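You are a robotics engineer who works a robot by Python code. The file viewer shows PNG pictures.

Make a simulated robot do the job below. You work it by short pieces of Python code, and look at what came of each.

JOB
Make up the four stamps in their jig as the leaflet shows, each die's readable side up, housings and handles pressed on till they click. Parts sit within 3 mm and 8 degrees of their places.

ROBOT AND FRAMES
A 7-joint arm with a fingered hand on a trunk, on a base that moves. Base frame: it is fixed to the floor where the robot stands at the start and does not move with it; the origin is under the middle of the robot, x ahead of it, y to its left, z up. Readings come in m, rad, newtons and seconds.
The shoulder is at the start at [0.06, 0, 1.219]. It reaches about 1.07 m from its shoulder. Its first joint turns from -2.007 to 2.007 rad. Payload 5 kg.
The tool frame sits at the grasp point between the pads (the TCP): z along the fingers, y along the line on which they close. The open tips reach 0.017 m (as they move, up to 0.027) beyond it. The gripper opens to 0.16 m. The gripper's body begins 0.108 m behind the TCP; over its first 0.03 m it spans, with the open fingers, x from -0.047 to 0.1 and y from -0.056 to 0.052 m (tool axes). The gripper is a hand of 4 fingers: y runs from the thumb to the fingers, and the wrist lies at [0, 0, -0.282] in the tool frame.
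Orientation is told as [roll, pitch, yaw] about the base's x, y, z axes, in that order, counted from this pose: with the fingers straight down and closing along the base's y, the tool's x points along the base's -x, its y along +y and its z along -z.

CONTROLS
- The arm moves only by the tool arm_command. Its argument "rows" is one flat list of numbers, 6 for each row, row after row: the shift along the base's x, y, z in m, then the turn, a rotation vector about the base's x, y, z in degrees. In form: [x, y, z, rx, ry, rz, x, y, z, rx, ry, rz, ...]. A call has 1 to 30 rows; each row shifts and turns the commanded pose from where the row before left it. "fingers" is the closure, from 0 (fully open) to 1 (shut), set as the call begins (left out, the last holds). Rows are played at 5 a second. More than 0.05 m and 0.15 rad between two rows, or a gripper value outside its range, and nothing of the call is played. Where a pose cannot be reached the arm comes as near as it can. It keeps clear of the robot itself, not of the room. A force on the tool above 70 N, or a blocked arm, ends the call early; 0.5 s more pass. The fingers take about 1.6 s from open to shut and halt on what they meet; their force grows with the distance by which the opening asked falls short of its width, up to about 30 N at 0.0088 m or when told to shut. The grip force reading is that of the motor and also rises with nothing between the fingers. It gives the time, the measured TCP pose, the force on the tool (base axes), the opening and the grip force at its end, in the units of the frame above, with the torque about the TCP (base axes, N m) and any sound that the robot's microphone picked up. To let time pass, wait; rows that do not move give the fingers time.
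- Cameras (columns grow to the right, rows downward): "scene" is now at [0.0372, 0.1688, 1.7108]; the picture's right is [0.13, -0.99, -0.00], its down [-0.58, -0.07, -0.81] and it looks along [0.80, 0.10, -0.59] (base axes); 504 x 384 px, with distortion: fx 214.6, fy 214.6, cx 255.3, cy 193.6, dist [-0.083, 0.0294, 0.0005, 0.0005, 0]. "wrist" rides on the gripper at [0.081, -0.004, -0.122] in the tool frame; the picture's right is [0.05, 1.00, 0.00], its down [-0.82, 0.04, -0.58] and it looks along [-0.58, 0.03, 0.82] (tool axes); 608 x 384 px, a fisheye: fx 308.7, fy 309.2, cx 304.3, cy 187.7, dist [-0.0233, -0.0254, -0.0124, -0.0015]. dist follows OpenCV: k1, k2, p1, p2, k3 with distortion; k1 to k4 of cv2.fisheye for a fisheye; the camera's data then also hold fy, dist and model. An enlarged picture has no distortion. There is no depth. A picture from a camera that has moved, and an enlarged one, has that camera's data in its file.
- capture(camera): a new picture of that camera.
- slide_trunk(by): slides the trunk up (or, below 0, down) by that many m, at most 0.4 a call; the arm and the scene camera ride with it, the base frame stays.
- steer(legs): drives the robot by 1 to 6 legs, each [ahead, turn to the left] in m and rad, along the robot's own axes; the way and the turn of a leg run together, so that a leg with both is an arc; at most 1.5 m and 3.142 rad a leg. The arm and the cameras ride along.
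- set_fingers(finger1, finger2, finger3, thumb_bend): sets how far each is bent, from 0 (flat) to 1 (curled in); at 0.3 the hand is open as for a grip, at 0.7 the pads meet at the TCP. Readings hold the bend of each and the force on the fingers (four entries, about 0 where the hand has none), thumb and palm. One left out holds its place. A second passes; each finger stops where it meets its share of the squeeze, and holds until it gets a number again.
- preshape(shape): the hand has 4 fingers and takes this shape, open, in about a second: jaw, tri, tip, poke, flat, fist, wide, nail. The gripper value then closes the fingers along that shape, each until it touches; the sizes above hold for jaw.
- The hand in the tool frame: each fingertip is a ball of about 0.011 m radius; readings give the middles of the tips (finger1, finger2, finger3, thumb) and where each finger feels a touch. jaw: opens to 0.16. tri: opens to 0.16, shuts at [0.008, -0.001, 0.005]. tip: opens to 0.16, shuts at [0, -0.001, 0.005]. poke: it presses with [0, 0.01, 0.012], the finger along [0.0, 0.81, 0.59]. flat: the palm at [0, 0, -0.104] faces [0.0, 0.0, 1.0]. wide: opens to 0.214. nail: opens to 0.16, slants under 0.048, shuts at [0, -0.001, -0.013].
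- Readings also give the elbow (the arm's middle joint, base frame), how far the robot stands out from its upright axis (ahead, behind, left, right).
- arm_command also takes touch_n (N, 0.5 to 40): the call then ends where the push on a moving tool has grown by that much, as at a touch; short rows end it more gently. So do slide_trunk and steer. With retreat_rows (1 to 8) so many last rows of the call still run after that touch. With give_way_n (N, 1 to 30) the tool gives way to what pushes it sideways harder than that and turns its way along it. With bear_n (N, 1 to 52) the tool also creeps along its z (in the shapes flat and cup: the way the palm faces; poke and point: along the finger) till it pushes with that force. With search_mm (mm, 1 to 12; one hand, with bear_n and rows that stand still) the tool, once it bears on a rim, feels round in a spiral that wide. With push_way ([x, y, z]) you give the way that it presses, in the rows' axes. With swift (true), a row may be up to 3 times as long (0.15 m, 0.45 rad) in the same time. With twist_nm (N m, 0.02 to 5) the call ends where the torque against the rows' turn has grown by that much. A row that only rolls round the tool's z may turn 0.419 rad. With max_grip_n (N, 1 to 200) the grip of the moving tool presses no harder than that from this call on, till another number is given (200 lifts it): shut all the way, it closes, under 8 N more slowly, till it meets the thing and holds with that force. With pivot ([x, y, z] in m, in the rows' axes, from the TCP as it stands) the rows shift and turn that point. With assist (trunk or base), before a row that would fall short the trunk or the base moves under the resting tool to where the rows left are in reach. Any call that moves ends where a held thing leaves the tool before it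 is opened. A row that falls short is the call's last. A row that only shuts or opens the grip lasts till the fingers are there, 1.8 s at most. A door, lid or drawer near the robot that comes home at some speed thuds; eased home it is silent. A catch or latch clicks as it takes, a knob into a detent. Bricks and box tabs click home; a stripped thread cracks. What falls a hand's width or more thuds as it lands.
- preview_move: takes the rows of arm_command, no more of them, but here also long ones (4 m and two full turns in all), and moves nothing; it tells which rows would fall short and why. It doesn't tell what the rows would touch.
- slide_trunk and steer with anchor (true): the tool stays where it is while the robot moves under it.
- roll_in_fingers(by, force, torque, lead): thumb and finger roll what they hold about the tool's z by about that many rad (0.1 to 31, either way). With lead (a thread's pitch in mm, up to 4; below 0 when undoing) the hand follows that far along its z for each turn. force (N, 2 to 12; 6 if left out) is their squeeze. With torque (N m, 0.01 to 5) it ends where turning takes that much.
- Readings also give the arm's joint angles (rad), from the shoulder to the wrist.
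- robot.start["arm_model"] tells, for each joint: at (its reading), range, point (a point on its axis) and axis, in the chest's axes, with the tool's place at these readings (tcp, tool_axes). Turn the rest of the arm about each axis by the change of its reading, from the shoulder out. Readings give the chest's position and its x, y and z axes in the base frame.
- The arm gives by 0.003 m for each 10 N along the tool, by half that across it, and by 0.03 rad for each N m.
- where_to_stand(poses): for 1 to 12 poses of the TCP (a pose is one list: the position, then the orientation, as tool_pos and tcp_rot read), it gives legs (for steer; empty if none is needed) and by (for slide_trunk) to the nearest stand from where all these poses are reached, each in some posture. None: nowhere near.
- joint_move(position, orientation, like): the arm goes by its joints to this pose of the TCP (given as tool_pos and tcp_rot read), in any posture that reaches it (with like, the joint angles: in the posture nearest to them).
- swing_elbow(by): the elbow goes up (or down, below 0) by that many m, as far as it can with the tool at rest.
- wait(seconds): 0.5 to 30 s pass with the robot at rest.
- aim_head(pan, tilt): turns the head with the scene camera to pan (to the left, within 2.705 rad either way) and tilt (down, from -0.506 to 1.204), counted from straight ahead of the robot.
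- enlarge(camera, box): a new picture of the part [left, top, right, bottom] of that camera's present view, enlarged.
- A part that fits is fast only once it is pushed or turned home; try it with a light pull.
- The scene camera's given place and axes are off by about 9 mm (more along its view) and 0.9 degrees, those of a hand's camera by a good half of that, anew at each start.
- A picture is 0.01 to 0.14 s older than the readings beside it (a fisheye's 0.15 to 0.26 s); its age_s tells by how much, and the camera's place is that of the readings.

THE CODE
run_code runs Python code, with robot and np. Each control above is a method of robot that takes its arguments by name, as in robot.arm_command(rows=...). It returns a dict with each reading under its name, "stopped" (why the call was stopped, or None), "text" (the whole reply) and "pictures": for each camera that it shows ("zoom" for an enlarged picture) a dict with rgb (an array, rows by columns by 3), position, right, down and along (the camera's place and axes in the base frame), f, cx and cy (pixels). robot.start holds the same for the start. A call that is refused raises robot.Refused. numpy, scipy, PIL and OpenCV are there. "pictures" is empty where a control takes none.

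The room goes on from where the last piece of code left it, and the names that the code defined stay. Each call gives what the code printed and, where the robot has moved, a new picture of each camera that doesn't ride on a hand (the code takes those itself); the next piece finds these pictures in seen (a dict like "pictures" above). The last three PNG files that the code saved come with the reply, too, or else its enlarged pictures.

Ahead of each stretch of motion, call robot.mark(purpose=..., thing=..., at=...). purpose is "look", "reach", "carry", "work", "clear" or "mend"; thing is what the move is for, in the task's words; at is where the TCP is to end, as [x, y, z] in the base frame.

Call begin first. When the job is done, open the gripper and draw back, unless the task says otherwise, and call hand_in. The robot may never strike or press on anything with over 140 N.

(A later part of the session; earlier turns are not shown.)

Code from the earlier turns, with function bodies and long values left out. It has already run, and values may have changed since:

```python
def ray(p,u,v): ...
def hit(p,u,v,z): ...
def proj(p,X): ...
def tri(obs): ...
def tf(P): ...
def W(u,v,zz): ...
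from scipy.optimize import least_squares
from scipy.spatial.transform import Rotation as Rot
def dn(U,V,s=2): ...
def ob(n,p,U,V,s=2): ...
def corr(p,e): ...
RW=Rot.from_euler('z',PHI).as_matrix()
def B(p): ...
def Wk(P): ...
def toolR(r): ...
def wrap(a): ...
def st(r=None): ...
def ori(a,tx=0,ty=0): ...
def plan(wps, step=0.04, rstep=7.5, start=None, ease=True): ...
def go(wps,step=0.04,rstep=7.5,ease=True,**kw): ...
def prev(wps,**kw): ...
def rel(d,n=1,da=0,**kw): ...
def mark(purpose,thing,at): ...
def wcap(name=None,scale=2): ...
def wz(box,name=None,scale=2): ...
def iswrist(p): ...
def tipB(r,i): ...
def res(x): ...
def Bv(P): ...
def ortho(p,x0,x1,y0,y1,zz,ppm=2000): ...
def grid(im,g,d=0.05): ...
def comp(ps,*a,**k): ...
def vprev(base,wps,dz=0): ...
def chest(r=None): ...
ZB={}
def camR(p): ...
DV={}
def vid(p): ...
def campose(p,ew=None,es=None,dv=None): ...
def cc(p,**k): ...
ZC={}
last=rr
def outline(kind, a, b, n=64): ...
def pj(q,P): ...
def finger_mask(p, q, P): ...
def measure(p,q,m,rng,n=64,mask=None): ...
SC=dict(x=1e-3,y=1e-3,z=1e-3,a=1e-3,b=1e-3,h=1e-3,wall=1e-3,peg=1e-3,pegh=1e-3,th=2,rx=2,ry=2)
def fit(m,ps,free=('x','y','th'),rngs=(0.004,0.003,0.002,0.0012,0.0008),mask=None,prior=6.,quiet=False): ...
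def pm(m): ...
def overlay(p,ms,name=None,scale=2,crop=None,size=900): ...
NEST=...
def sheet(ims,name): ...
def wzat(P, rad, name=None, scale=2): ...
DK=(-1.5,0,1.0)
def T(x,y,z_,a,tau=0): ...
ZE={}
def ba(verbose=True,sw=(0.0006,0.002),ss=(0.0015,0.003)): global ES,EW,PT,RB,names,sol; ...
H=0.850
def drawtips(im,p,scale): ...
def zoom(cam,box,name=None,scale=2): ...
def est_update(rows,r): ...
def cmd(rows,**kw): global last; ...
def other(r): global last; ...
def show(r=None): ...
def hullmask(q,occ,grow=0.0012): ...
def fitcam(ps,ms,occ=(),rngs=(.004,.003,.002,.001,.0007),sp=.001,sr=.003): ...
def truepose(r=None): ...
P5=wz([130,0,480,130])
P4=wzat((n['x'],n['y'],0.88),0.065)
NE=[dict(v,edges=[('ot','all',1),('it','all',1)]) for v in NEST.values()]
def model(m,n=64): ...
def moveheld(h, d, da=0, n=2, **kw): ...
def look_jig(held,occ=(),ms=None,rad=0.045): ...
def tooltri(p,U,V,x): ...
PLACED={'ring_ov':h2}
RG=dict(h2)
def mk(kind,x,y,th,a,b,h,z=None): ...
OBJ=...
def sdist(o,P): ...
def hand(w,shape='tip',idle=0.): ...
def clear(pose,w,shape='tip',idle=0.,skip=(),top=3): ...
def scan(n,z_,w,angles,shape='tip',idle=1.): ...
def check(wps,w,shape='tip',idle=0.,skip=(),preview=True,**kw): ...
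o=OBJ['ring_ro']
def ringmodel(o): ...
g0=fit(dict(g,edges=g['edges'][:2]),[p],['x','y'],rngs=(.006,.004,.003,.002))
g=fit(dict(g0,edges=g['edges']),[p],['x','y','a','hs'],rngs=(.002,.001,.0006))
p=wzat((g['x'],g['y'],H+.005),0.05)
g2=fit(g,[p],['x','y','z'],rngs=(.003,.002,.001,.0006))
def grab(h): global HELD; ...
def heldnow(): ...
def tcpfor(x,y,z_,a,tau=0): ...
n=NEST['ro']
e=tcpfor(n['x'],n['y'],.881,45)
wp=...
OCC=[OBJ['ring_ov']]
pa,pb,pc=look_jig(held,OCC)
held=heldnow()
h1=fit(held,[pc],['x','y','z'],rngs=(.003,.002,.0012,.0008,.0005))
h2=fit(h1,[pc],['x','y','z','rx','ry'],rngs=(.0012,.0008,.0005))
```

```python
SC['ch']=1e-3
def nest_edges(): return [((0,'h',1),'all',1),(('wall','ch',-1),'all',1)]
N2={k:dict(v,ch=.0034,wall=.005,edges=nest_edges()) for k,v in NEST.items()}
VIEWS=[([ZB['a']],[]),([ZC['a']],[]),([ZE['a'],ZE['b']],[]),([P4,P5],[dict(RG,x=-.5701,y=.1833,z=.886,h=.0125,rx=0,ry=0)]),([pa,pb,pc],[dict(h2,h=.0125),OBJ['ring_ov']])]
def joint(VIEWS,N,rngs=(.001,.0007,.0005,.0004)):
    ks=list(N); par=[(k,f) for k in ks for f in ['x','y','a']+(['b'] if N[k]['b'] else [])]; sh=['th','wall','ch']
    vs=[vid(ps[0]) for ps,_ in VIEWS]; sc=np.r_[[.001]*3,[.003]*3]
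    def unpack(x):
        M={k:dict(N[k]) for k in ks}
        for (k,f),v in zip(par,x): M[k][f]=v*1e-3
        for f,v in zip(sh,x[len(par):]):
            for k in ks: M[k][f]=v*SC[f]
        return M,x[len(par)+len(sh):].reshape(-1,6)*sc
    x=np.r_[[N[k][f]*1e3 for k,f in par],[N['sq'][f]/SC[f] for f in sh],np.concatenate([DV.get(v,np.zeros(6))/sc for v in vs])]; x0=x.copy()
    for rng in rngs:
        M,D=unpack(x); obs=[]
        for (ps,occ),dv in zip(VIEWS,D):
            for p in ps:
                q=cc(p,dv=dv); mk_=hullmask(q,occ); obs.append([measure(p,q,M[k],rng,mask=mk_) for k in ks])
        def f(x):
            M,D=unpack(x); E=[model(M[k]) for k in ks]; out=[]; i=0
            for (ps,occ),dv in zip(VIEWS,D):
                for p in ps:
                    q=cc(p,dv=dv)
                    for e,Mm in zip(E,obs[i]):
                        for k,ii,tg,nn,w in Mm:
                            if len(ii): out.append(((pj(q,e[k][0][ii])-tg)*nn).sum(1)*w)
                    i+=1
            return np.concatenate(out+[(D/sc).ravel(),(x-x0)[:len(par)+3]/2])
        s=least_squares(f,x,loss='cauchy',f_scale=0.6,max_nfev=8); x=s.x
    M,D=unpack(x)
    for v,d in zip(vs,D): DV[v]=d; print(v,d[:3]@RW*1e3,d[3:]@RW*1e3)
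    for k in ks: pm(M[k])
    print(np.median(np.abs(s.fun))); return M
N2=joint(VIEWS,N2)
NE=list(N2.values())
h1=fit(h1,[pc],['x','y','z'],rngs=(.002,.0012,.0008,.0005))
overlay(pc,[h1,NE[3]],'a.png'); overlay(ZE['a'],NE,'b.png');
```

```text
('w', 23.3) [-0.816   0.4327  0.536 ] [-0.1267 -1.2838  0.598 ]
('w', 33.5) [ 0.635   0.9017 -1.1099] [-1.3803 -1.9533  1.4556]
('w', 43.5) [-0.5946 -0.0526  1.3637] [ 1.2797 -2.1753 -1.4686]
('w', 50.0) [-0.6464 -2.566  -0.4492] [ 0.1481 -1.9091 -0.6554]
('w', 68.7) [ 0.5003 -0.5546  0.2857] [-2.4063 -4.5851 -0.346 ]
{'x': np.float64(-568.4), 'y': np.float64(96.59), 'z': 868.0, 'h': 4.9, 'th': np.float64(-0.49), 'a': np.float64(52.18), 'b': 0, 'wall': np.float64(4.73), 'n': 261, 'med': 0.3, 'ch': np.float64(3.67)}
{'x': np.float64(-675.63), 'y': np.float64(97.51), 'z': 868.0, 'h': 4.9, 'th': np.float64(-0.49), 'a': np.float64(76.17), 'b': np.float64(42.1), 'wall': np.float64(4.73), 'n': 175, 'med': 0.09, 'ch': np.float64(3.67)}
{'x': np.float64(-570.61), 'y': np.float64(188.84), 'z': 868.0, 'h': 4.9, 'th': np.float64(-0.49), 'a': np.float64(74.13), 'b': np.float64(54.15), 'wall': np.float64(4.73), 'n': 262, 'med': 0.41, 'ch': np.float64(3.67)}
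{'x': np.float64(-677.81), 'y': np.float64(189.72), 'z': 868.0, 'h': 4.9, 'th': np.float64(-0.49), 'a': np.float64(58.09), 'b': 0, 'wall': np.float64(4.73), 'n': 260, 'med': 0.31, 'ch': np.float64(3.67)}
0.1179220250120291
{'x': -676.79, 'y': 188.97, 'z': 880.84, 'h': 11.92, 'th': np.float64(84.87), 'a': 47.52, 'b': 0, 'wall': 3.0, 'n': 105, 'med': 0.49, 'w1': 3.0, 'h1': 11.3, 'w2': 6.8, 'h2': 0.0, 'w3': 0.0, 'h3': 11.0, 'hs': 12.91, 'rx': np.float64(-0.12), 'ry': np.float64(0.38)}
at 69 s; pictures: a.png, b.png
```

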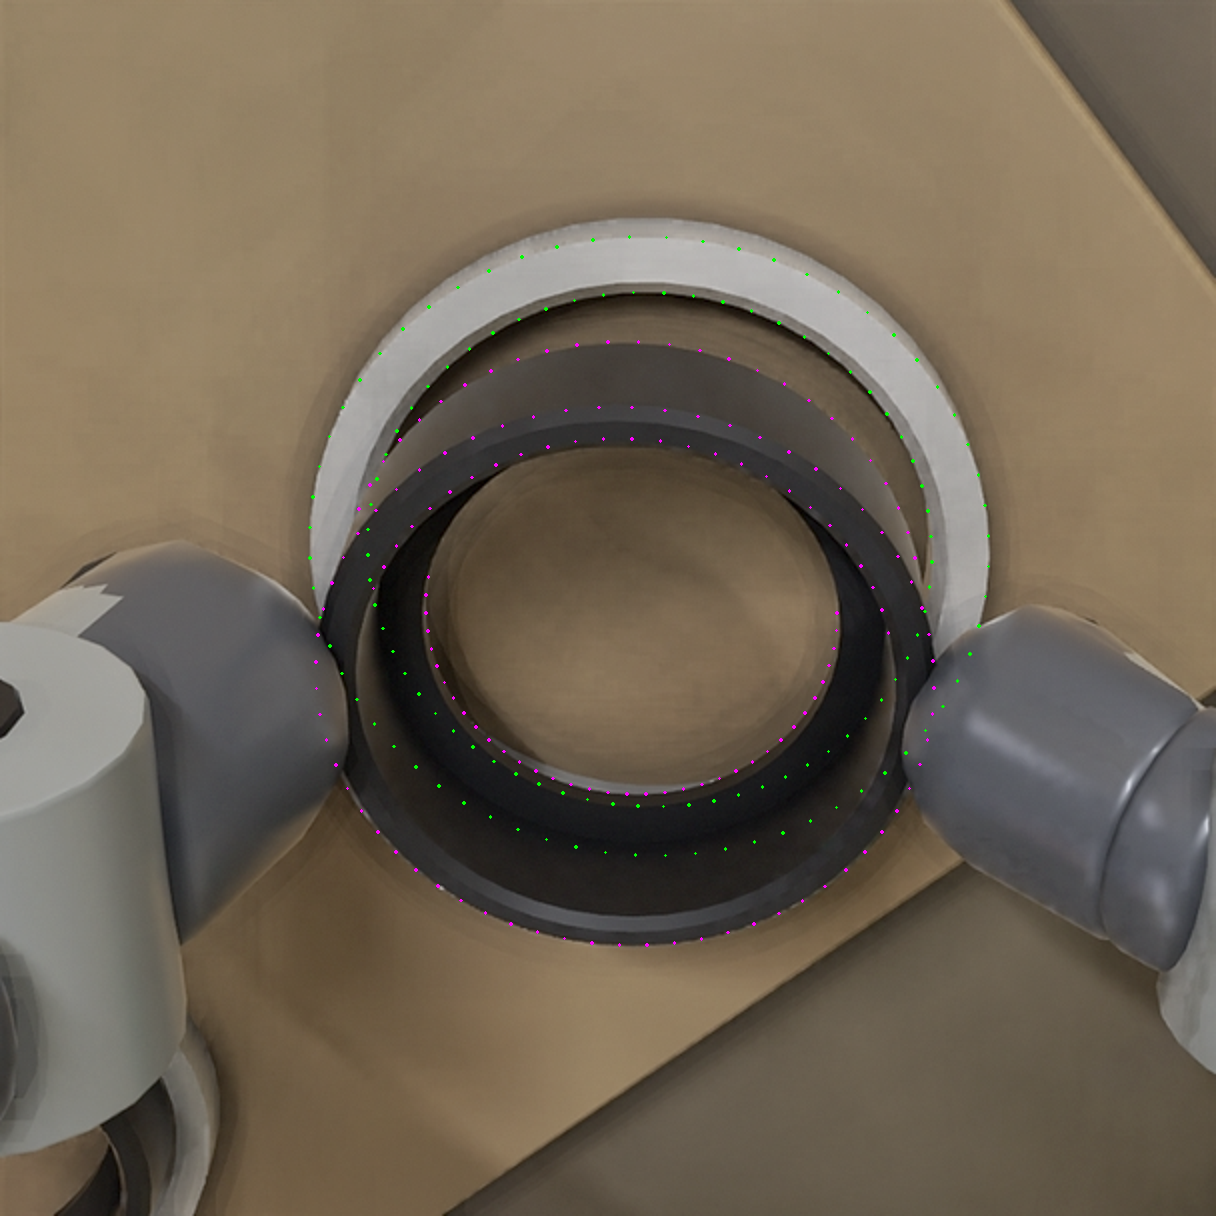

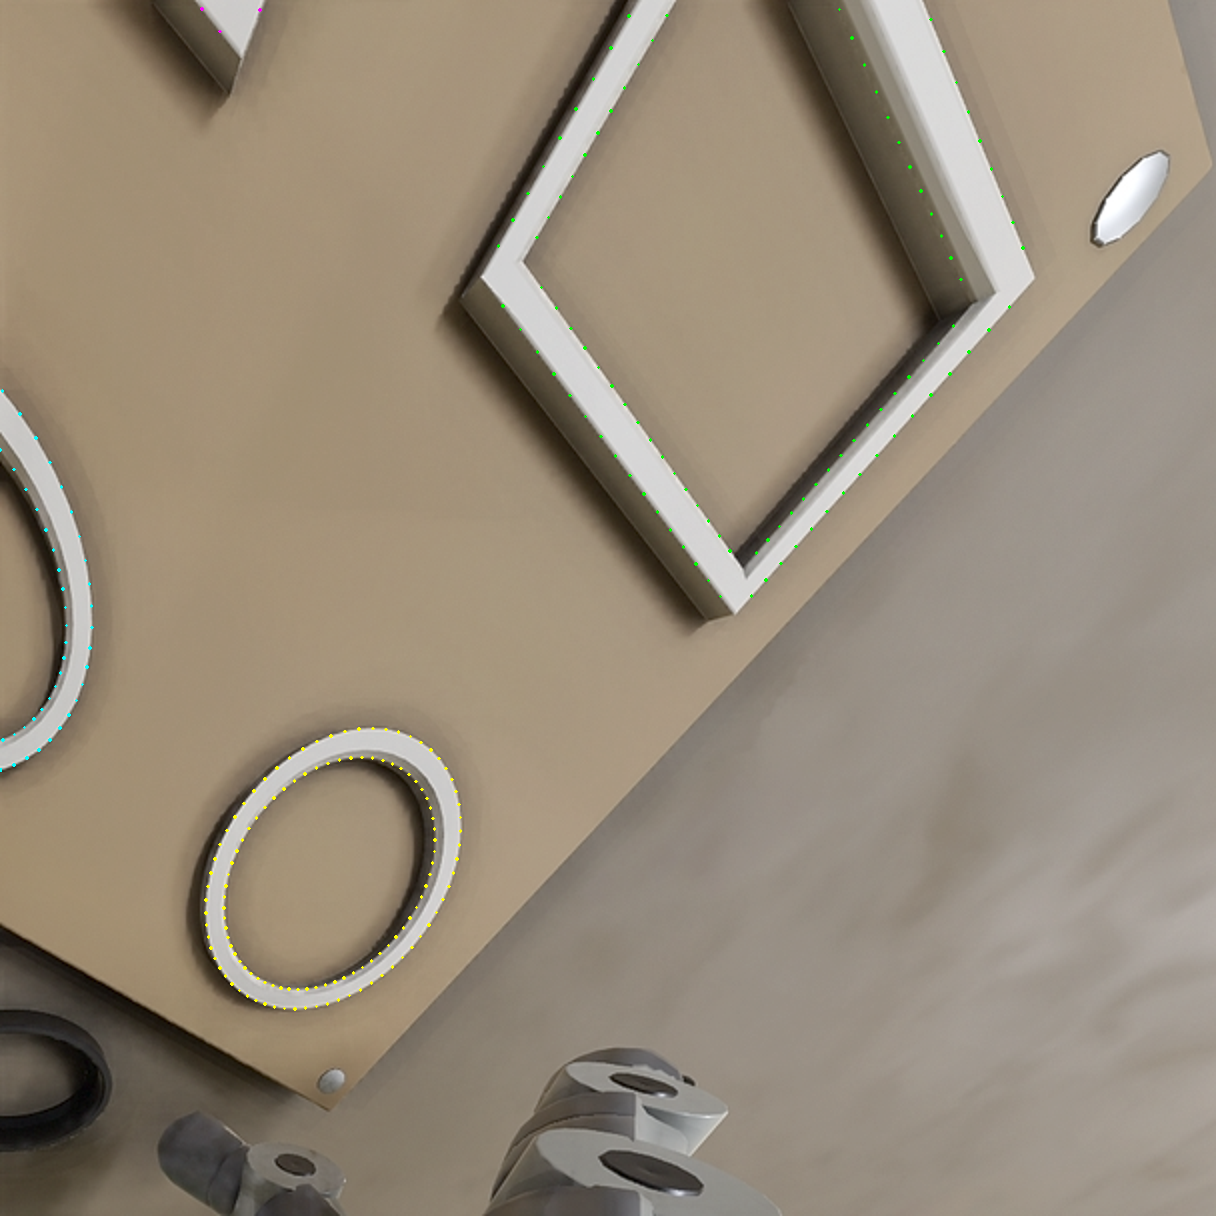

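```python
NEST=N2
def lower(h,tgt,z_pre,depth=0.010,da=0,touch=1.5):
    p,_=truepose(); off=np.array([h['x'],h['y'],h['z']])-p
    d=np.array([tgt[0]-h['x'],tgt[1]-h['y'],z_pre-h['z']])-(Rot.from_euler('z',da,degrees=True).apply(off)-off)
    rows=[np.r_[RW@(d*[.7,.7,.45]),0,0,da*.7],np.r_[RW@(d*[.3,.3,.55]),0,0,da*.3]]+[np.r_[0,0,-.0012,0,0,0]]*int(round(depth/.0012))
    grab(h); return cmd(rows,touch_n=touch)
n=NEST['ro']; lower(h1,(n['x'],n['y']),.875)
held=heldnow(); pa,pb,pc=look_jig(held,OCC); held=heldnow()
h1=fit(held,[pc],['x','y','z'],rngs=(.002,.0012,.0008,.0005)); overlay(pc,[h1,NE[3]],'a.png',scale=1.5);
```

```text
in hand [ -0.8262  -2.3904 -20.2703] [ 0.5893 -0.0521 39.87  ]
t 70.8 | p [-0.6793  0.193   0.891 ] e [0.3 0.7 5.6] rpy [-0.   0.2 45. ] F [0.4 0.7 0.5] w 0.0421 grip 4.8
   tips [0.0003, 0.0302, 0.0059] [-0.0001, -0.0353, 0.0043] idle [0.0313, 0.1011, 0.0013] ff [0.0, 4.1, 0.0, 0.0, 4.3, 0.1] q [-0.607, 0.974, 0.698, 1.927, -1.236, 0.763, 0.691] elbow [-0.42  0.19  1.47] chest z 1.2781
   >> touch: [-, [-0.0006, 0.0223, 0.0086], -, [0.0003, -0.0241, 0.0081]]
   >> stopped in row 8: the force on the tool changed by as much as was asked; the commanded pose now lies on the row's line, as far along as the tool got
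cam dv mm [ 0.1687 -1.5052  3.1976] mrad [35.7758 14.8813 -2.5565] n 262 med 0.19
{'x': -678.15, 'y': 190.21, 'z': 872.36, 'h': 11.92, 'th': np.float64(84.78), 'a': 47.52, 'b': 0, 'wall': 3.0, 'n': 87, 'med': 0.78, 'w1': 3.0, 'h1': 11.3, 'w2': 6.8, 'h2': 0.0, 'w3': 0.0, 'h3': 11.0, 'hs': 12.91, 'rx': np.float64(2.01), 'ry': np.float64(1.55)}
at 71 s; pictures: scene, a.png
```

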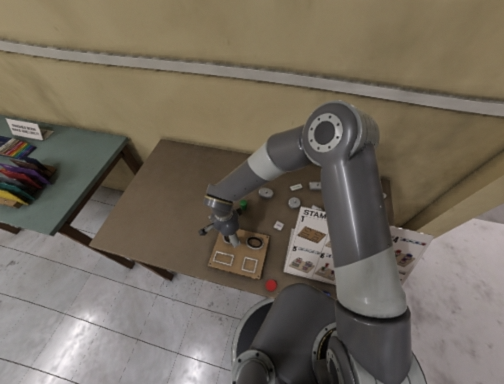

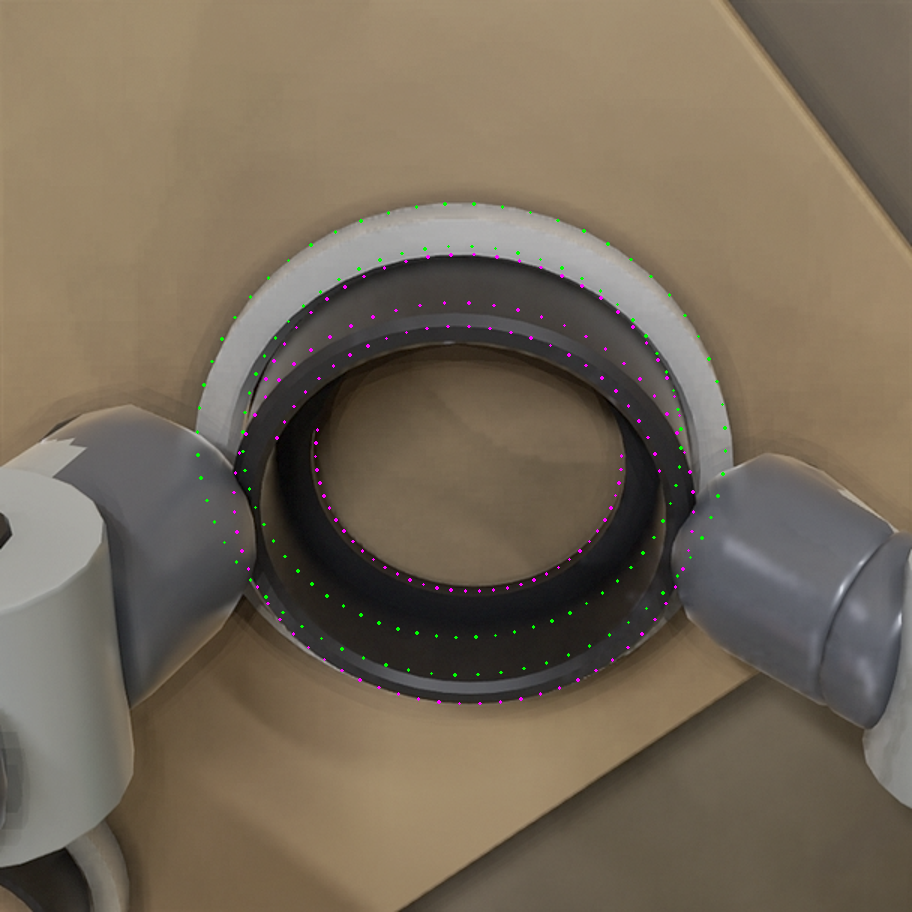

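```python
def cau(e,c): return np.sign(e)*c*np.sqrt(np.log1p((e/c)**2))
def score(Ms,qs,Es):
    sc=0
    for q,Mp in zip(qs,Ms):
        for e,M in zip(Es,Mp):
            for k,ii,tg,nn,w in M:
                if len(ii): sc+=(w*np.exp(-0.5*(((pj(q,e[k][0][ii])-tg)*nn).sum(1)/0.7)**2)).sum()
    return sc
def fitcam(ps,ms,occ=(),sp=.0012,sr=.003,init=None):
    v=vid(ps[0]); sc=np.r_[[sp]*3,[sr]*3]; E=[model(m) for m in ms]; tx=toolR(ps[0]['r'])[:,0]
    def run(dv,rngs):
        for rng in rngs:
            Ms=[]
            for p in ps:
                q=cc(p,dv=dv); mk_=hullmask(q,occ); Ms.append([measure(p,q,m,rng,mask=mk_) for m in ms])
            def f(x):
                out=[]
                for p,Mp in zip(ps,Ms):
                    q=cc(p,dv=x*sc); ii_=[(e[k][0][ii],tg,nn,w) for e,M in zip(E,Mp) for k,ii,tg,nn,w in M if len(ii)]
                    if ii_:
                        P,tg,nn,w=[np.concatenate(c) for c in zip(*ii_)]; out.append(cau(((pj(q,P)-tg)*nn).sum(1),max(.7,rng*700))*w*0.5)
                return np.concatenate(out+[x])
            s=least_squares(f,dv/sc,max_nfev=8); dv=s.x*sc
        return dv,score(Ms,[cc(p,dv=dv) for p in ps],E)-2*(s.x**2).sum()
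    d0=run(np.zeros(6),(.004,.003,.002))[0]
    C=[run(d0+np.r_[tx*k,0,0,0],(.001,.0007,.0005)) for k in (-.001,0,.001)]
    dv,sc_=max(C,key=lambda c:c[1]); DV[v]=dv
    print('cam dv mm',np.round(dv[:3]@RW*1e3,2),'mrad',np.round(dv[3:]@RW*1e3,1),'scores',[round(c[1]) for c in C]); return dv
fitcam([pa,pb,pc],NE,[held]+OCC); held=heldnow()
def fitpart(h,ps,free,ks=(-.001,0,.001),tilts=(0,),rngs=(.0015,.001,.0006,.0004),mask=None):
    tx=toolR(ps[0]['r'])[:,0]@RW if iswrist(ps[0]) else np.array([0,1,0]); C=[]
    for k in ks:
      for t in tilts:
        m=dict(h); m['x']+=tx[0]*k; m['y']+=tx[1]*k; m['rx']=m.get('rx',0)-tx[1]*t; m['ry']=m.get('ry',0)+tx[0]*t
        m=fit(m,ps,free,rngs=rngs,quiet=True,mask=mask); qs=[cc(p) for p in ps]
        C.append((score([[measure(p,q,m,.0004,mask=mask)] for p,q in zip(ps,qs)],qs,[model(m)]),m))
    s,m=max(C,key=lambda c:c[0])
    print({k:(round(float(m[k])*1e3,2) if SC[k]==1e-3 else round(float(m[k]),2)) for k in dict.fromkeys(['x','y','z','th','rx','ry']+list(free)) if k in m},'scores',[round(c[0]) for c in C]); return m
held.update(w1=.0033,h1=.0105,hs=.0122); held['edges']=[held['edges'][i] for i in (0,2,3,4)]
h2=fitpart(held,[pc],['x','y','z','rx','ry'],tilts=(-6,0,6)); overlay(pc,[h2,NE[3]],'a.png');
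```

```text
cam dv mm [-0.13 -0.99 -0.84] mrad [ 0.7  0.3 -0.5] scores [207, 208, 209]
{'x': -680.98, 'y': 187.3, 'z': 873.78, 'th': 84.88, 'rx': 5.58, 'ry': -3.82} scores [40, 50, 50, 39, 50, 35, 50, 50, 52]
at 71 s; pictures: a.png
```

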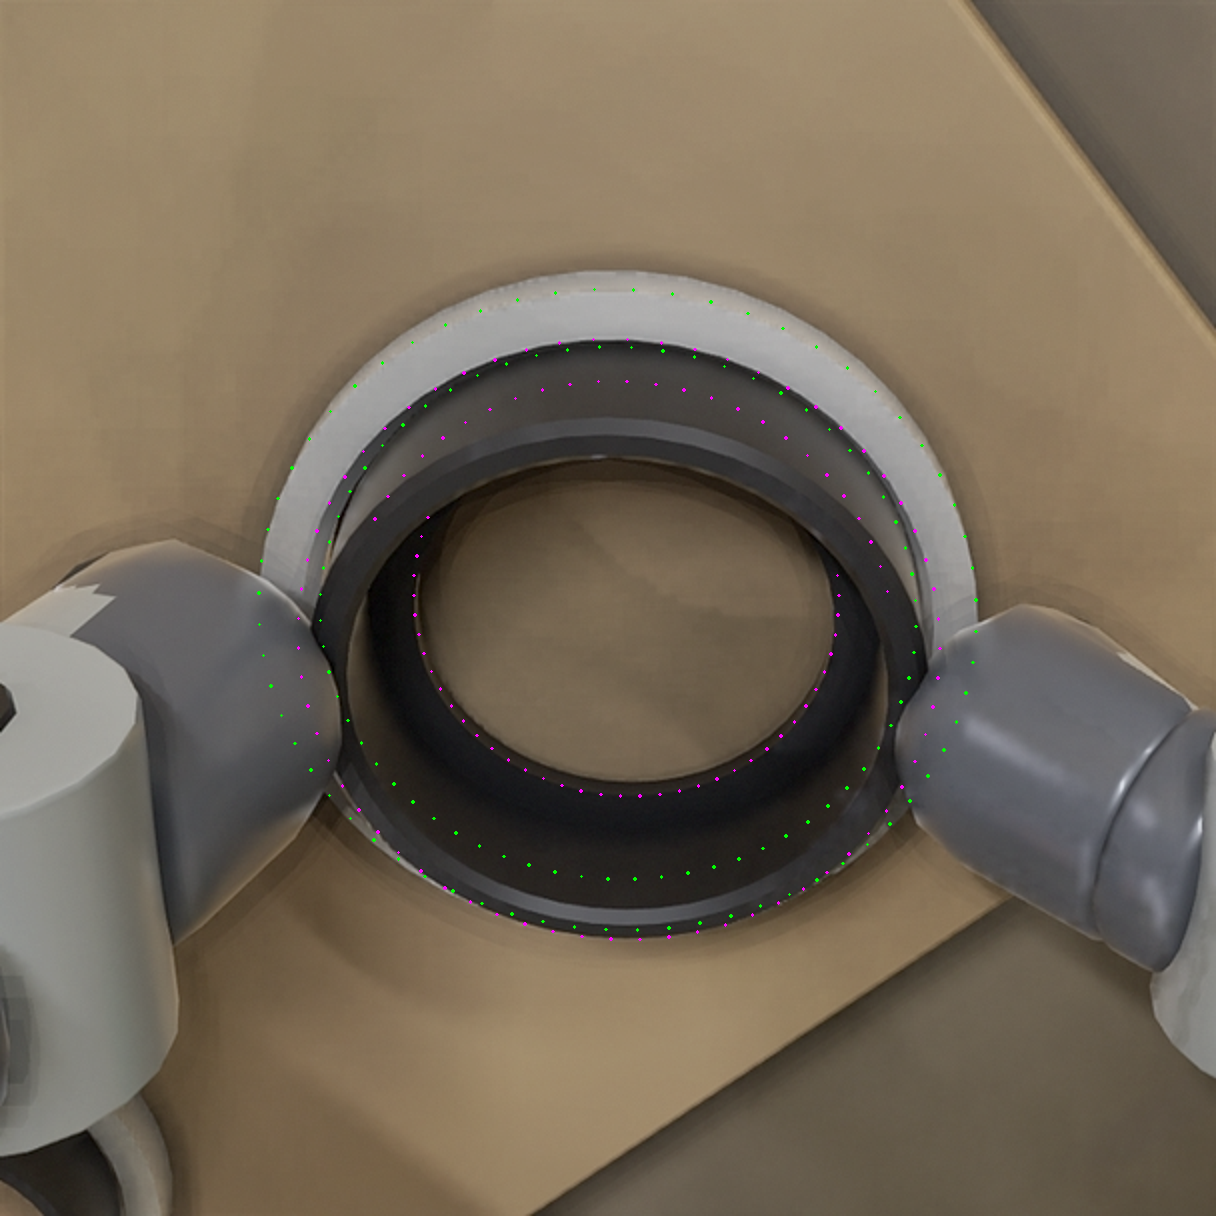

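```python
cmd([np.r_[RW@[.0005,.0005,0],0,0,0],np.r_[0,0,-.001,0,0,0],np.r_[0,0,-.001,0,0,0]],touch_n=2)
pc=wzat((n['x'],n['y'],.875),.045,'a.png',1.5)
```

```text
t 72.2 | p [-0.679   0.1934  0.8906] e [-0.5 -0.2  1.9] rpy [-0.   0.3 45.1] F [0.8 0.3 1.7] w 0.0427 grip 4.5
   tips [0.0003, 0.0302, 0.0059] [-0.0001, -0.0353, 0.0043] idle [0.0313, 0.1011, 0.0013] ff [0.0, 4.2, 0.0, 0.1, 4.8, 0.0] q [-0.609, 0.974, 0.696, 1.927, -1.236, 0.761, 0.689] elbow [-0.42  0.19  1.47] chest z 1.2781
   >> touch: [-, [-0.0004, 0.0223, 0.0069], -, [0.0019, -0.0259, 0.0083]]
   >> stopped in row 3: the force on the tool changed by as much as was asked; the commanded pose now lies on the row's line, as far along as the tool got
at 72 s; pictures: scene, a.png
```

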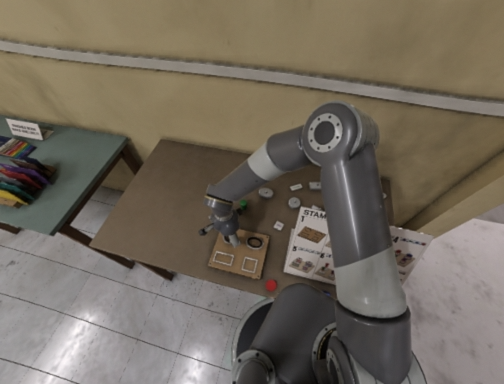

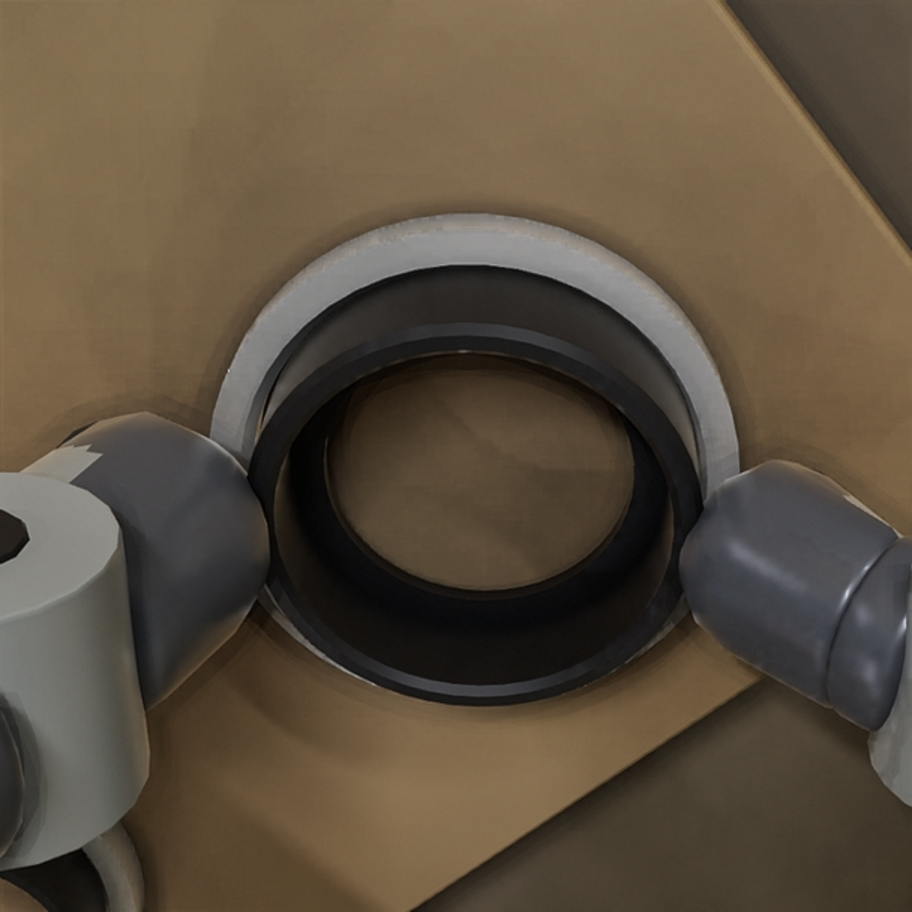

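```python
cmd([np.r_[RW@[.0008,.0008,0.0003],0,0,0],[0]*6])
wzat((n['x'],n['y'],.875),.045,'a.png',1.2)
mark('clear','round ring',(n['x'],n['y'],.92))
cmd([[0]*6],fingers=0.65)
pc=wzat((n['x'],n['y'],.875),.045,'b.png',1.2)
```

```text
t 72.7 | p [-0.6783  0.1939  0.8908] e [-0.3 -0.7 -0.3] rpy [-0.   0.3 45.1] F [ 0.4  0.6 -0.5] w 0.0427 grip 3.9
   tips [0.0003, 0.0302, 0.0059] [-0.0001, -0.0353, 0.0043] idle [0.0313, 0.1011, 0.0013] ff [0.0, 4.3, 0.1, 0.0, 3.8, 0.1] q [-0.607, 0.974, 0.696, 1.929, -1.236, 0.759, 0.691] elbow [-0.42  0.19  1.47] chest z 1.2781
   >> touch: [-, [-0.0017, 0.0208, 0.0072], -, [0.0012, -0.024, 0.0076]]
t 74.2 | p [-0.6782  0.1936  0.8909] e [ 0.6 -1.4  0.3] rpy [-0.   0.3 45.1] F [ 0.8 -0.2  0.7] w 0.0551 grip 0.1
   tips [-0.0003, 0.0384, 0.006] [0.0002, -0.0399, 0.0043] idle [0.0306, 0.1252, -0.0153] ff [0.0, 0.1, 0.0, 0.0, 0.0, 0.0] q [-0.607, 0.972, 0.696, 1.929, -1.236, 0.759, 0.691] elbow [-0.42  0.19  1.47] chest z 1.2781
   >> mean force: [0.14, 0.02, -0.14]
at 74 s; pictures: scene, a.png, b.png
```

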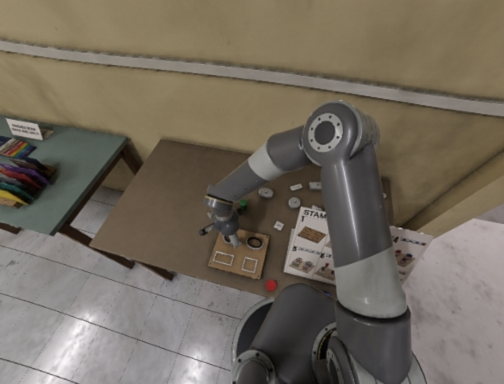

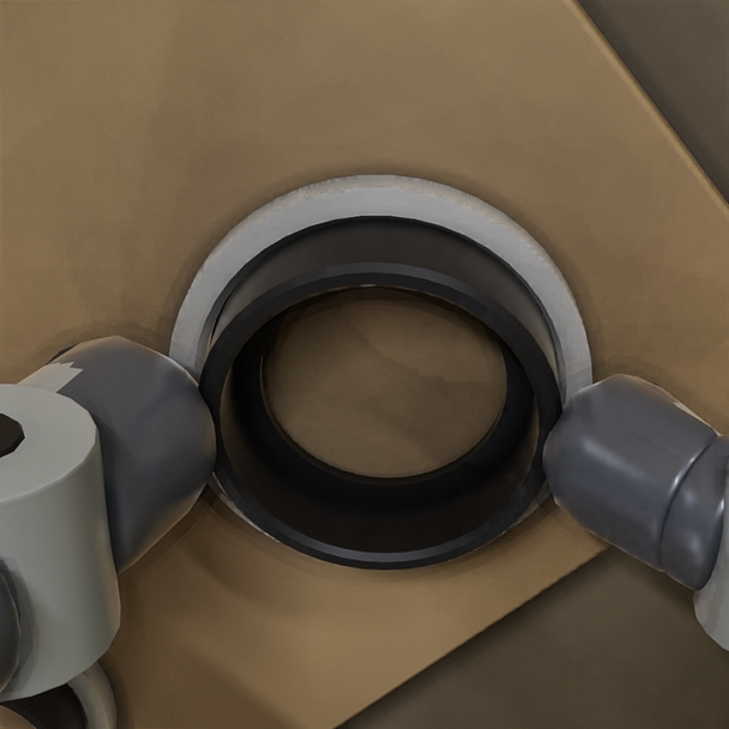

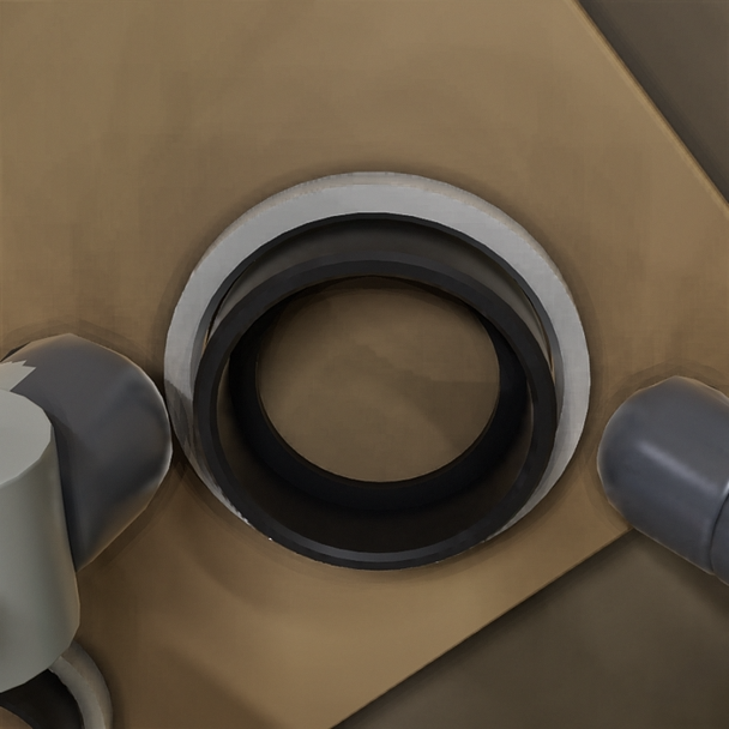

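```python
seat=dict(held,x=n['x'],y=n['y'],z=.868,rx=0.,ry=0.)
pa,pb,pc=look_jig(seat,OCC)
g=fitpart(seat,[pc],['x','y','z','rx','ry']);
g=fitpart(dict(g,rx=0.,ry=0.,z=.868),[pc],['x','y','a','hs','w1','h1','w2'],ks=(0,)); overlay(pc,[g],'a.png',scale=1.6)
PLACED['ring_ro']=g; OBJ['ring_ro']=mk('e',g['x'],g['y'],0,.048,0,.0125,.868); OCC=[OBJ['ring_ov'],OBJ['ring_ro']]
scan('ring_sq',.8705,.052,3.9+np.array([-90,90]))
for a in (-90,0,90,180): print(a,clear((NEST['sq']['x'],NEST['sq']['y'],.8895,a),.042,idle=1,skip=('nest_sq','jig')))
```

```text
cam dv mm [-0.54 -1.21 -1.29] mrad [ 0.4 -0.7 -0.7] scores [239, 239, 238]
{'x': -678.07, 'y': 189.48, 'z': 869.43, 'th': 84.88, 'rx': -0.69, 'ry': 0.83} scores [72, 72, 72]
{'x': -677.73, 'y': 189.81, 'z': 868.0, 'th': 84.88, 'rx': 0.0, 'ry': 0.0, 'a': 47.48, 'hs': 13.12, 'w1': 2.36, 'h1': 13.96, 'w2': 6.59} scores [81]
ring_sq -86 [(29.4, 'ring_re', 'idle'), (31.1, 'hou_re', 'thumb')] | shut [(18.0, 'ring_re', 'idle')]
ring_sq 94 [(5.5, 'hou_re', 'idle'), (24.4, 'hou_sq', 'idle')] | shut [(-6.7, 'hou_re', 'idle')]
-90 [(17.3, 'pad_ro', 'idle'), (22.1, 'leaf', 'idle'), (23.2, 'nest_re', 'thumb')]
0 [(-5.0, 'ring_ov', 'idle'), (2.0, 'nest_ov', 'idle'), (40.4, 'nest_ro', 'idle')]
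90 [(4.3, 'nest_re', 'idle'), (25.1, 'nest_ro', 'idle'), (28.4, 'ring_ro', 'idle')]
180 [(19.3, 'nest_ov', 'thumb'), (21.3, 'ring_ov', 'thumb'), (55.2, 'pad_ro', 'idle')]
at 74 s; pictures: a.png
```

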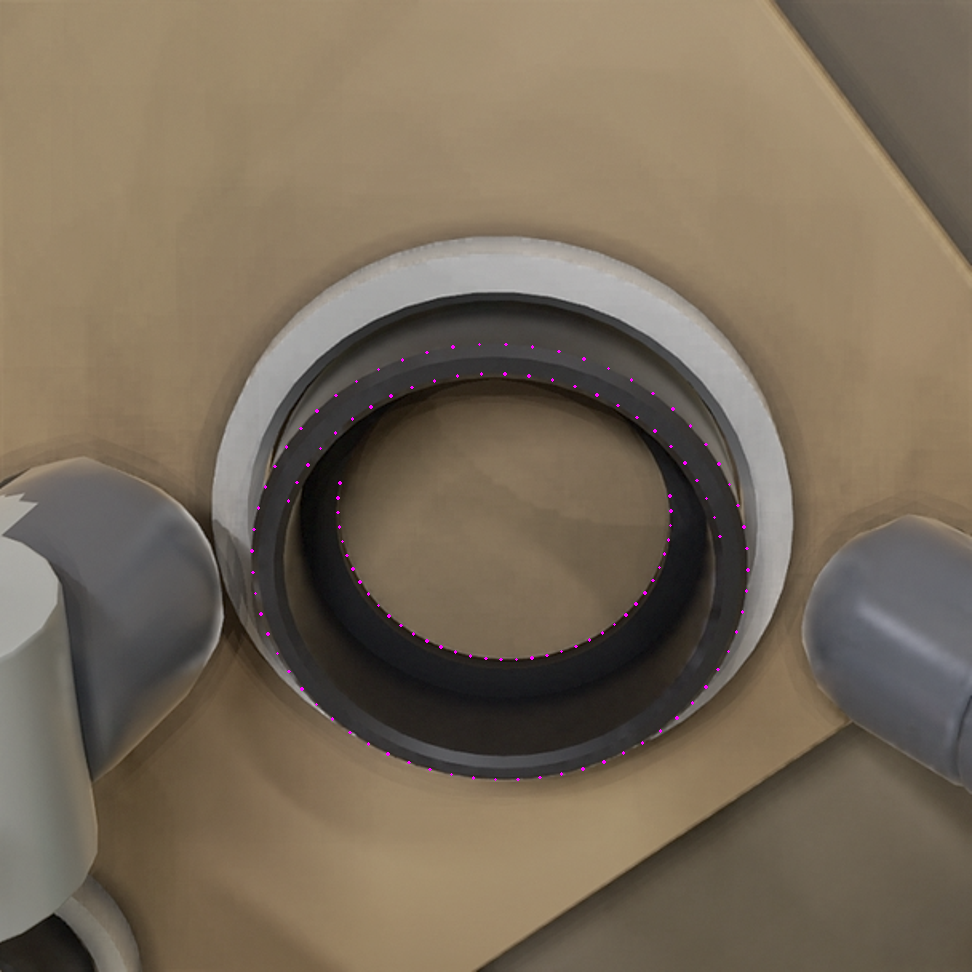

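```python
o=OBJ['ring_sq']; p0,_=st()
wp=[(p0[0],p0[1],.915,45),(-.655,.235,.955,52),(-.58,.36,.975,68),(-.46,.455,.975,84),(-.30,.495,.96,93),(o['x']-.003,o['y'],.925,94),(o['x'],o['y'],.90,94)]
check(wp,.055,skip=('ring_sq','ring_ro','nest_ro'))
mark('reach','square ring',(o['x'],o['y'],.871)); go(wp,fingers=0.67)
def ringmodel(o):
    g=dict(PLACED['ring_ro']); g.update(kind=o['kind'],x=o['x'],y=o['y'],z=o['z'],th=o['th'],a=o['a'],b=o['b'],rx=0.,ry=0.,hs=.013,w1=.003,h1=.0125,w2=.0066,h=.0135)
    g['edges']=[((0,'hs',1),'back',DK),((0,0.0,1),'front',-1),(('w1','h1',-1),'back',DK),(('w2',0.,-1),'front',DK),((0,'hs',1),'front',DK)]
    return g
def findring(o,free):
    p=wzat((o['x'],o['y'],H+.005),0.06); g=ringmodel(o)
    g0=fit(dict(g,edges=g['edges'][:2]),[p],['x','y','th'],rngs=(.006,.004,.003,.002),quiet=True)
    g=fitpart(dict(g0,edges=g['edges']),[p],free); overlay(p,[g],'a.png',scale=1.6); return g,p
g,P1=findring(o,['x','y','th','a','hs']); wcap('b.png');
```

```text
19 rows; [('jig', (4.3, 'finger', [-0.678, 0.194, 0.891, 45.053])), ('nest_ov', (33.9, 'thumb', [-0.678, 0.194, 0.891, 45.053])), ('hou_re', (35.0, 'idle', [-0.244, 0.498, 0.9, 94.0])), ('nest_re', (35.3, 'thumb', [-0.678, 0.194, 0.891, 45.053]))]
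every row is in reach
t 78.5 | p [-0.2446  0.4973  0.8993] e [-0.3 -0.5 -1.5] rpy [ 0.1 -0.  94. ] F [-0.7 -0.3  0.6] w 0.0531 grip 0.0
   tips [-0.0008, 0.0372, 0.0059] [-0.0002, -0.0388, 0.0043] idle [0.0304, 0.1237, -0.0144] ff [0.1, 0.0, 0.1, 0.0, 0.0, 0.0] q [0.258, 1.154, 0.745, 1.47, -1.194, 1.038, -1.438] elbow [-0.12  0.2   1.41] chest z 1.2783
{'x': -246.13, 'y': 499.38, 'z': 850.0, 'th': 4.03, 'rx': 0.0, 'ry': 0.0, 'a': 41.36, 'hs': 12.22} scores [83, 83, 83]
at 78 s; pictures: scene, a.png, b.png
```

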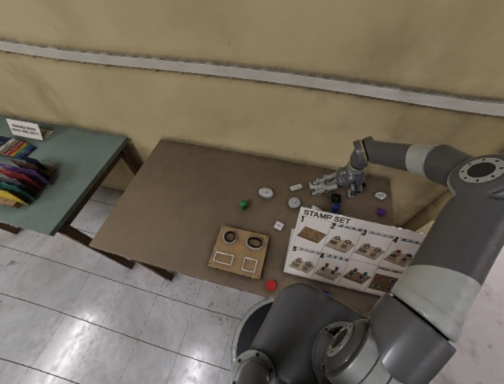

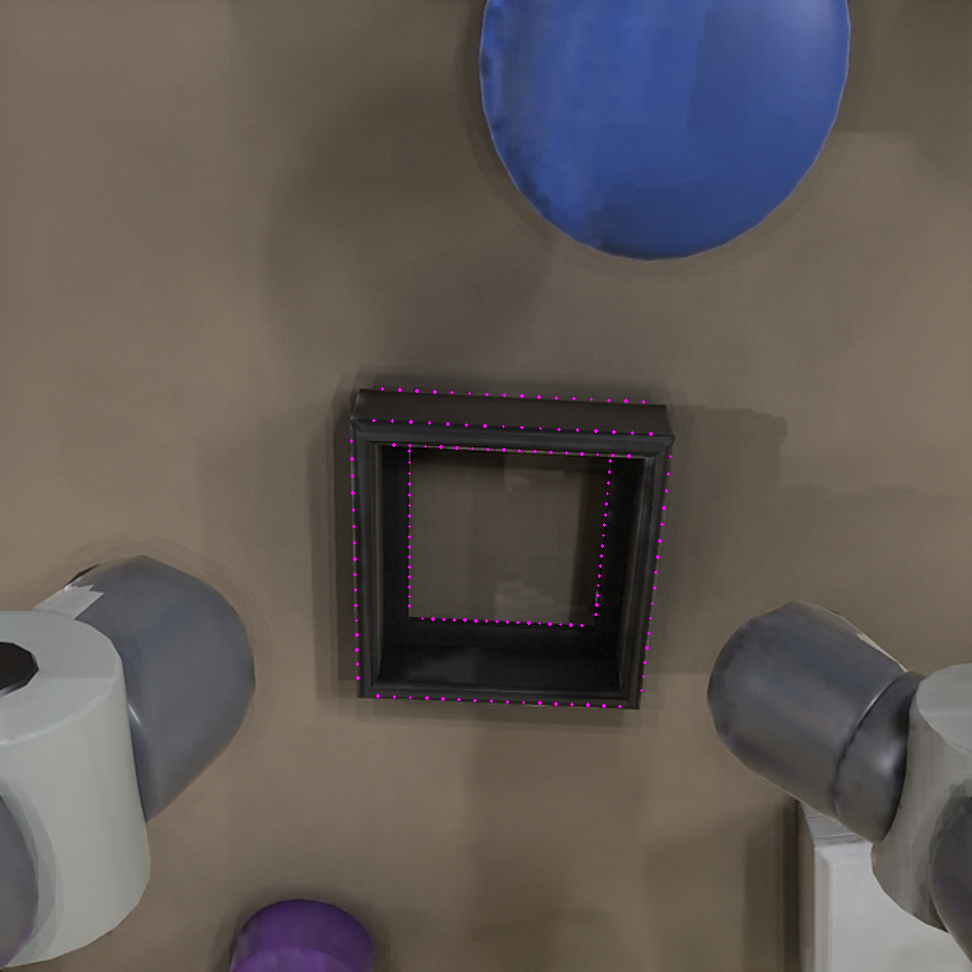

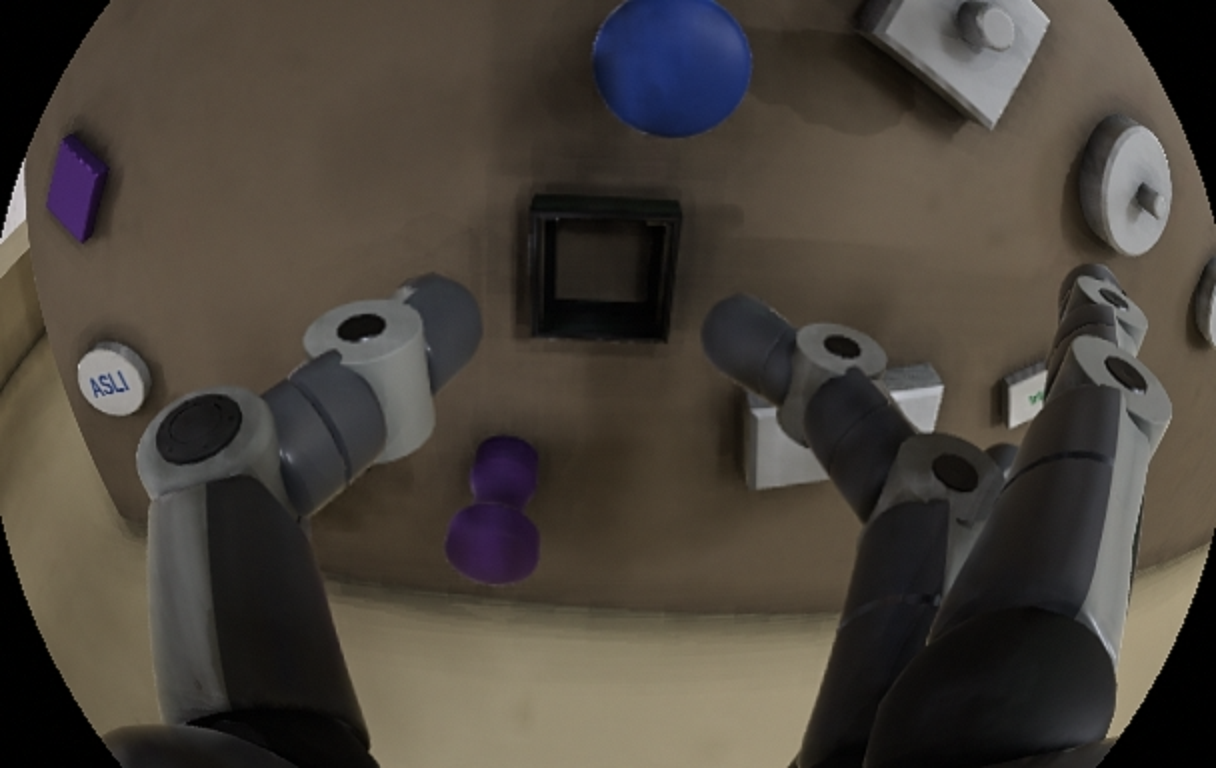

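```python
PH=wzat((-.219,.581,.875),.05); PBH=wzat((-.249,.43,.89),.04); PSH=wzat((-.335,.40,.86),.05)
go([(g['x'],g['y'],.880,94),(g['x'],g['y'],.8708,94)],step=0.008,touch_n=3)
other(robot.set_fingers(finger2=0.7,thumb_bend=0.7)); print(last['bend'])
p=wzat((g['x'],g['y'],H+.005),0.05)
g2=fitpart(g,[p],['x','y','z','th'],rngs=(.003,.002,.001,.0006)); overlay(p,[g2],'a.png',scale=1.5);
```

```text
t 80.1 | p [-0.2461  0.4989  0.8709] e [ 0.2 -1.7  0.3] rpy [ 0.1 -0.  94. ] F [-0.3 -0.1  1. ] w 0.0531 grip 0.0
   tips [-0.0008, 0.0372, 0.0059] [-0.0002, -0.0388, 0.0043] idle [0.0304, 0.1237, -0.0144] ff [0.1, 0.1, 0.1, 0.0, 0.0, 0.0] q [0.237, 1.201, 0.719, 1.443, -1.204, 1.004, -1.419] elbow [-0.13  0.2   1.39] chest z 1.2783
t 81.3 | p [-0.246   0.4985  0.871 ] e [ 0.4 -1.3  0.4] rpy [ 0.1 -0.1 94. ] F [-0.1 -0.3 -0.2] w 0.1468 grip 0.2
   tips [0.0002, 0.0322, 0.0086] [0.0003, -0.033, 0.0066] idle [0.0304, 0.1237, -0.0144] ff [0.1, 0.1, 0.0, 0.0, 0.1, 0.0] q [0.237, 1.201, 0.719, 1.443, -1.204, 1.004, -1.419] elbow [-0.13  0.2   1.39] chest z 1.2783
   >> mean force: [0.09, -0.03, -0.08]
[0.02, 0.59, 0.02, 0.62]
{'x': -246.2, 'y': 499.72, 'z': 850.57, 'th': 3.95, 'rx': 0.0, 'ry': 0.0} scores [68, 68, 68]
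at 81 s; pictures: scene, a.png
```

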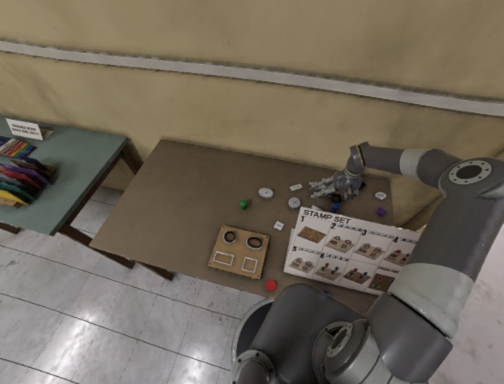

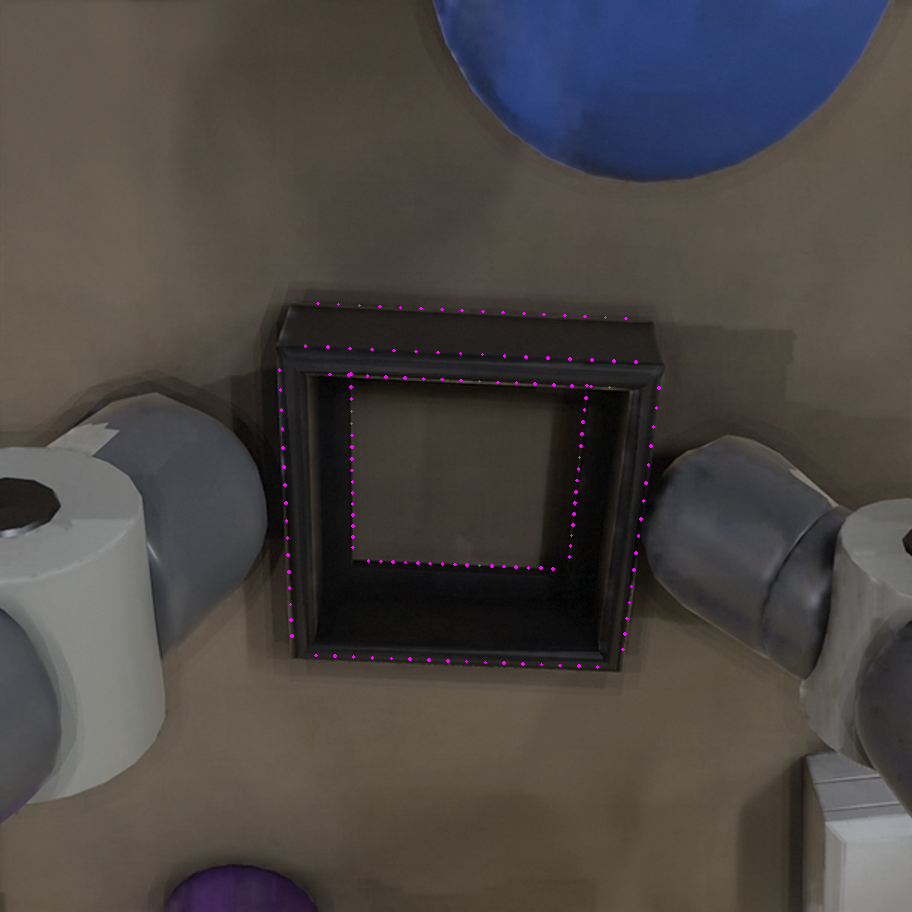

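```python
other(robot.wait(seconds=0.6)); print(last['bend'])
p=wzat((g['x'],g['y'],H+.005),0.05)
g2=fitpart(g2,[p],['x','y','z','th'],rngs=(.003,.002,.001,.0006)); overlay(p,[g2],'a.png',scale=1.5);
```

```text
t 81.9 | p [-0.2458  0.4984  0.8712] e [ 1.  -0.6  0.8] rpy [ 0.2 -0.1 93.9] F [-0.2  0.1  0.2] w 0.1432 grip 3.8
   tips [0.0002, 0.0322, 0.0086] [0.0003, -0.0303, 0.0066] idle [0.0304, 0.1237, -0.0144] ff [0.1, 3.2, 0.1, 0.1, 3.3, 0.0] q [0.239, 1.201, 0.719, 1.443, -1.204, 1.005, -1.421] elbow [-0.13  0.2   1.39] chest z 1.2784
   >> mean force: [0.49, -0.07, 0.64]
   >> touch: [-, [0.0004, 0.0237, 0.0114], -, [0.0013, -0.0207, 0.0108]]
[0.02, 0.59, 0.02, 0.64]
{'x': -246.37, 'y': 499.43, 'z': 850.77, 'th': 4.0, 'rx': 0.0, 'ry': 0.0} scores [61, 61, 61]
at 82 s; pictures: scene, a.png
```

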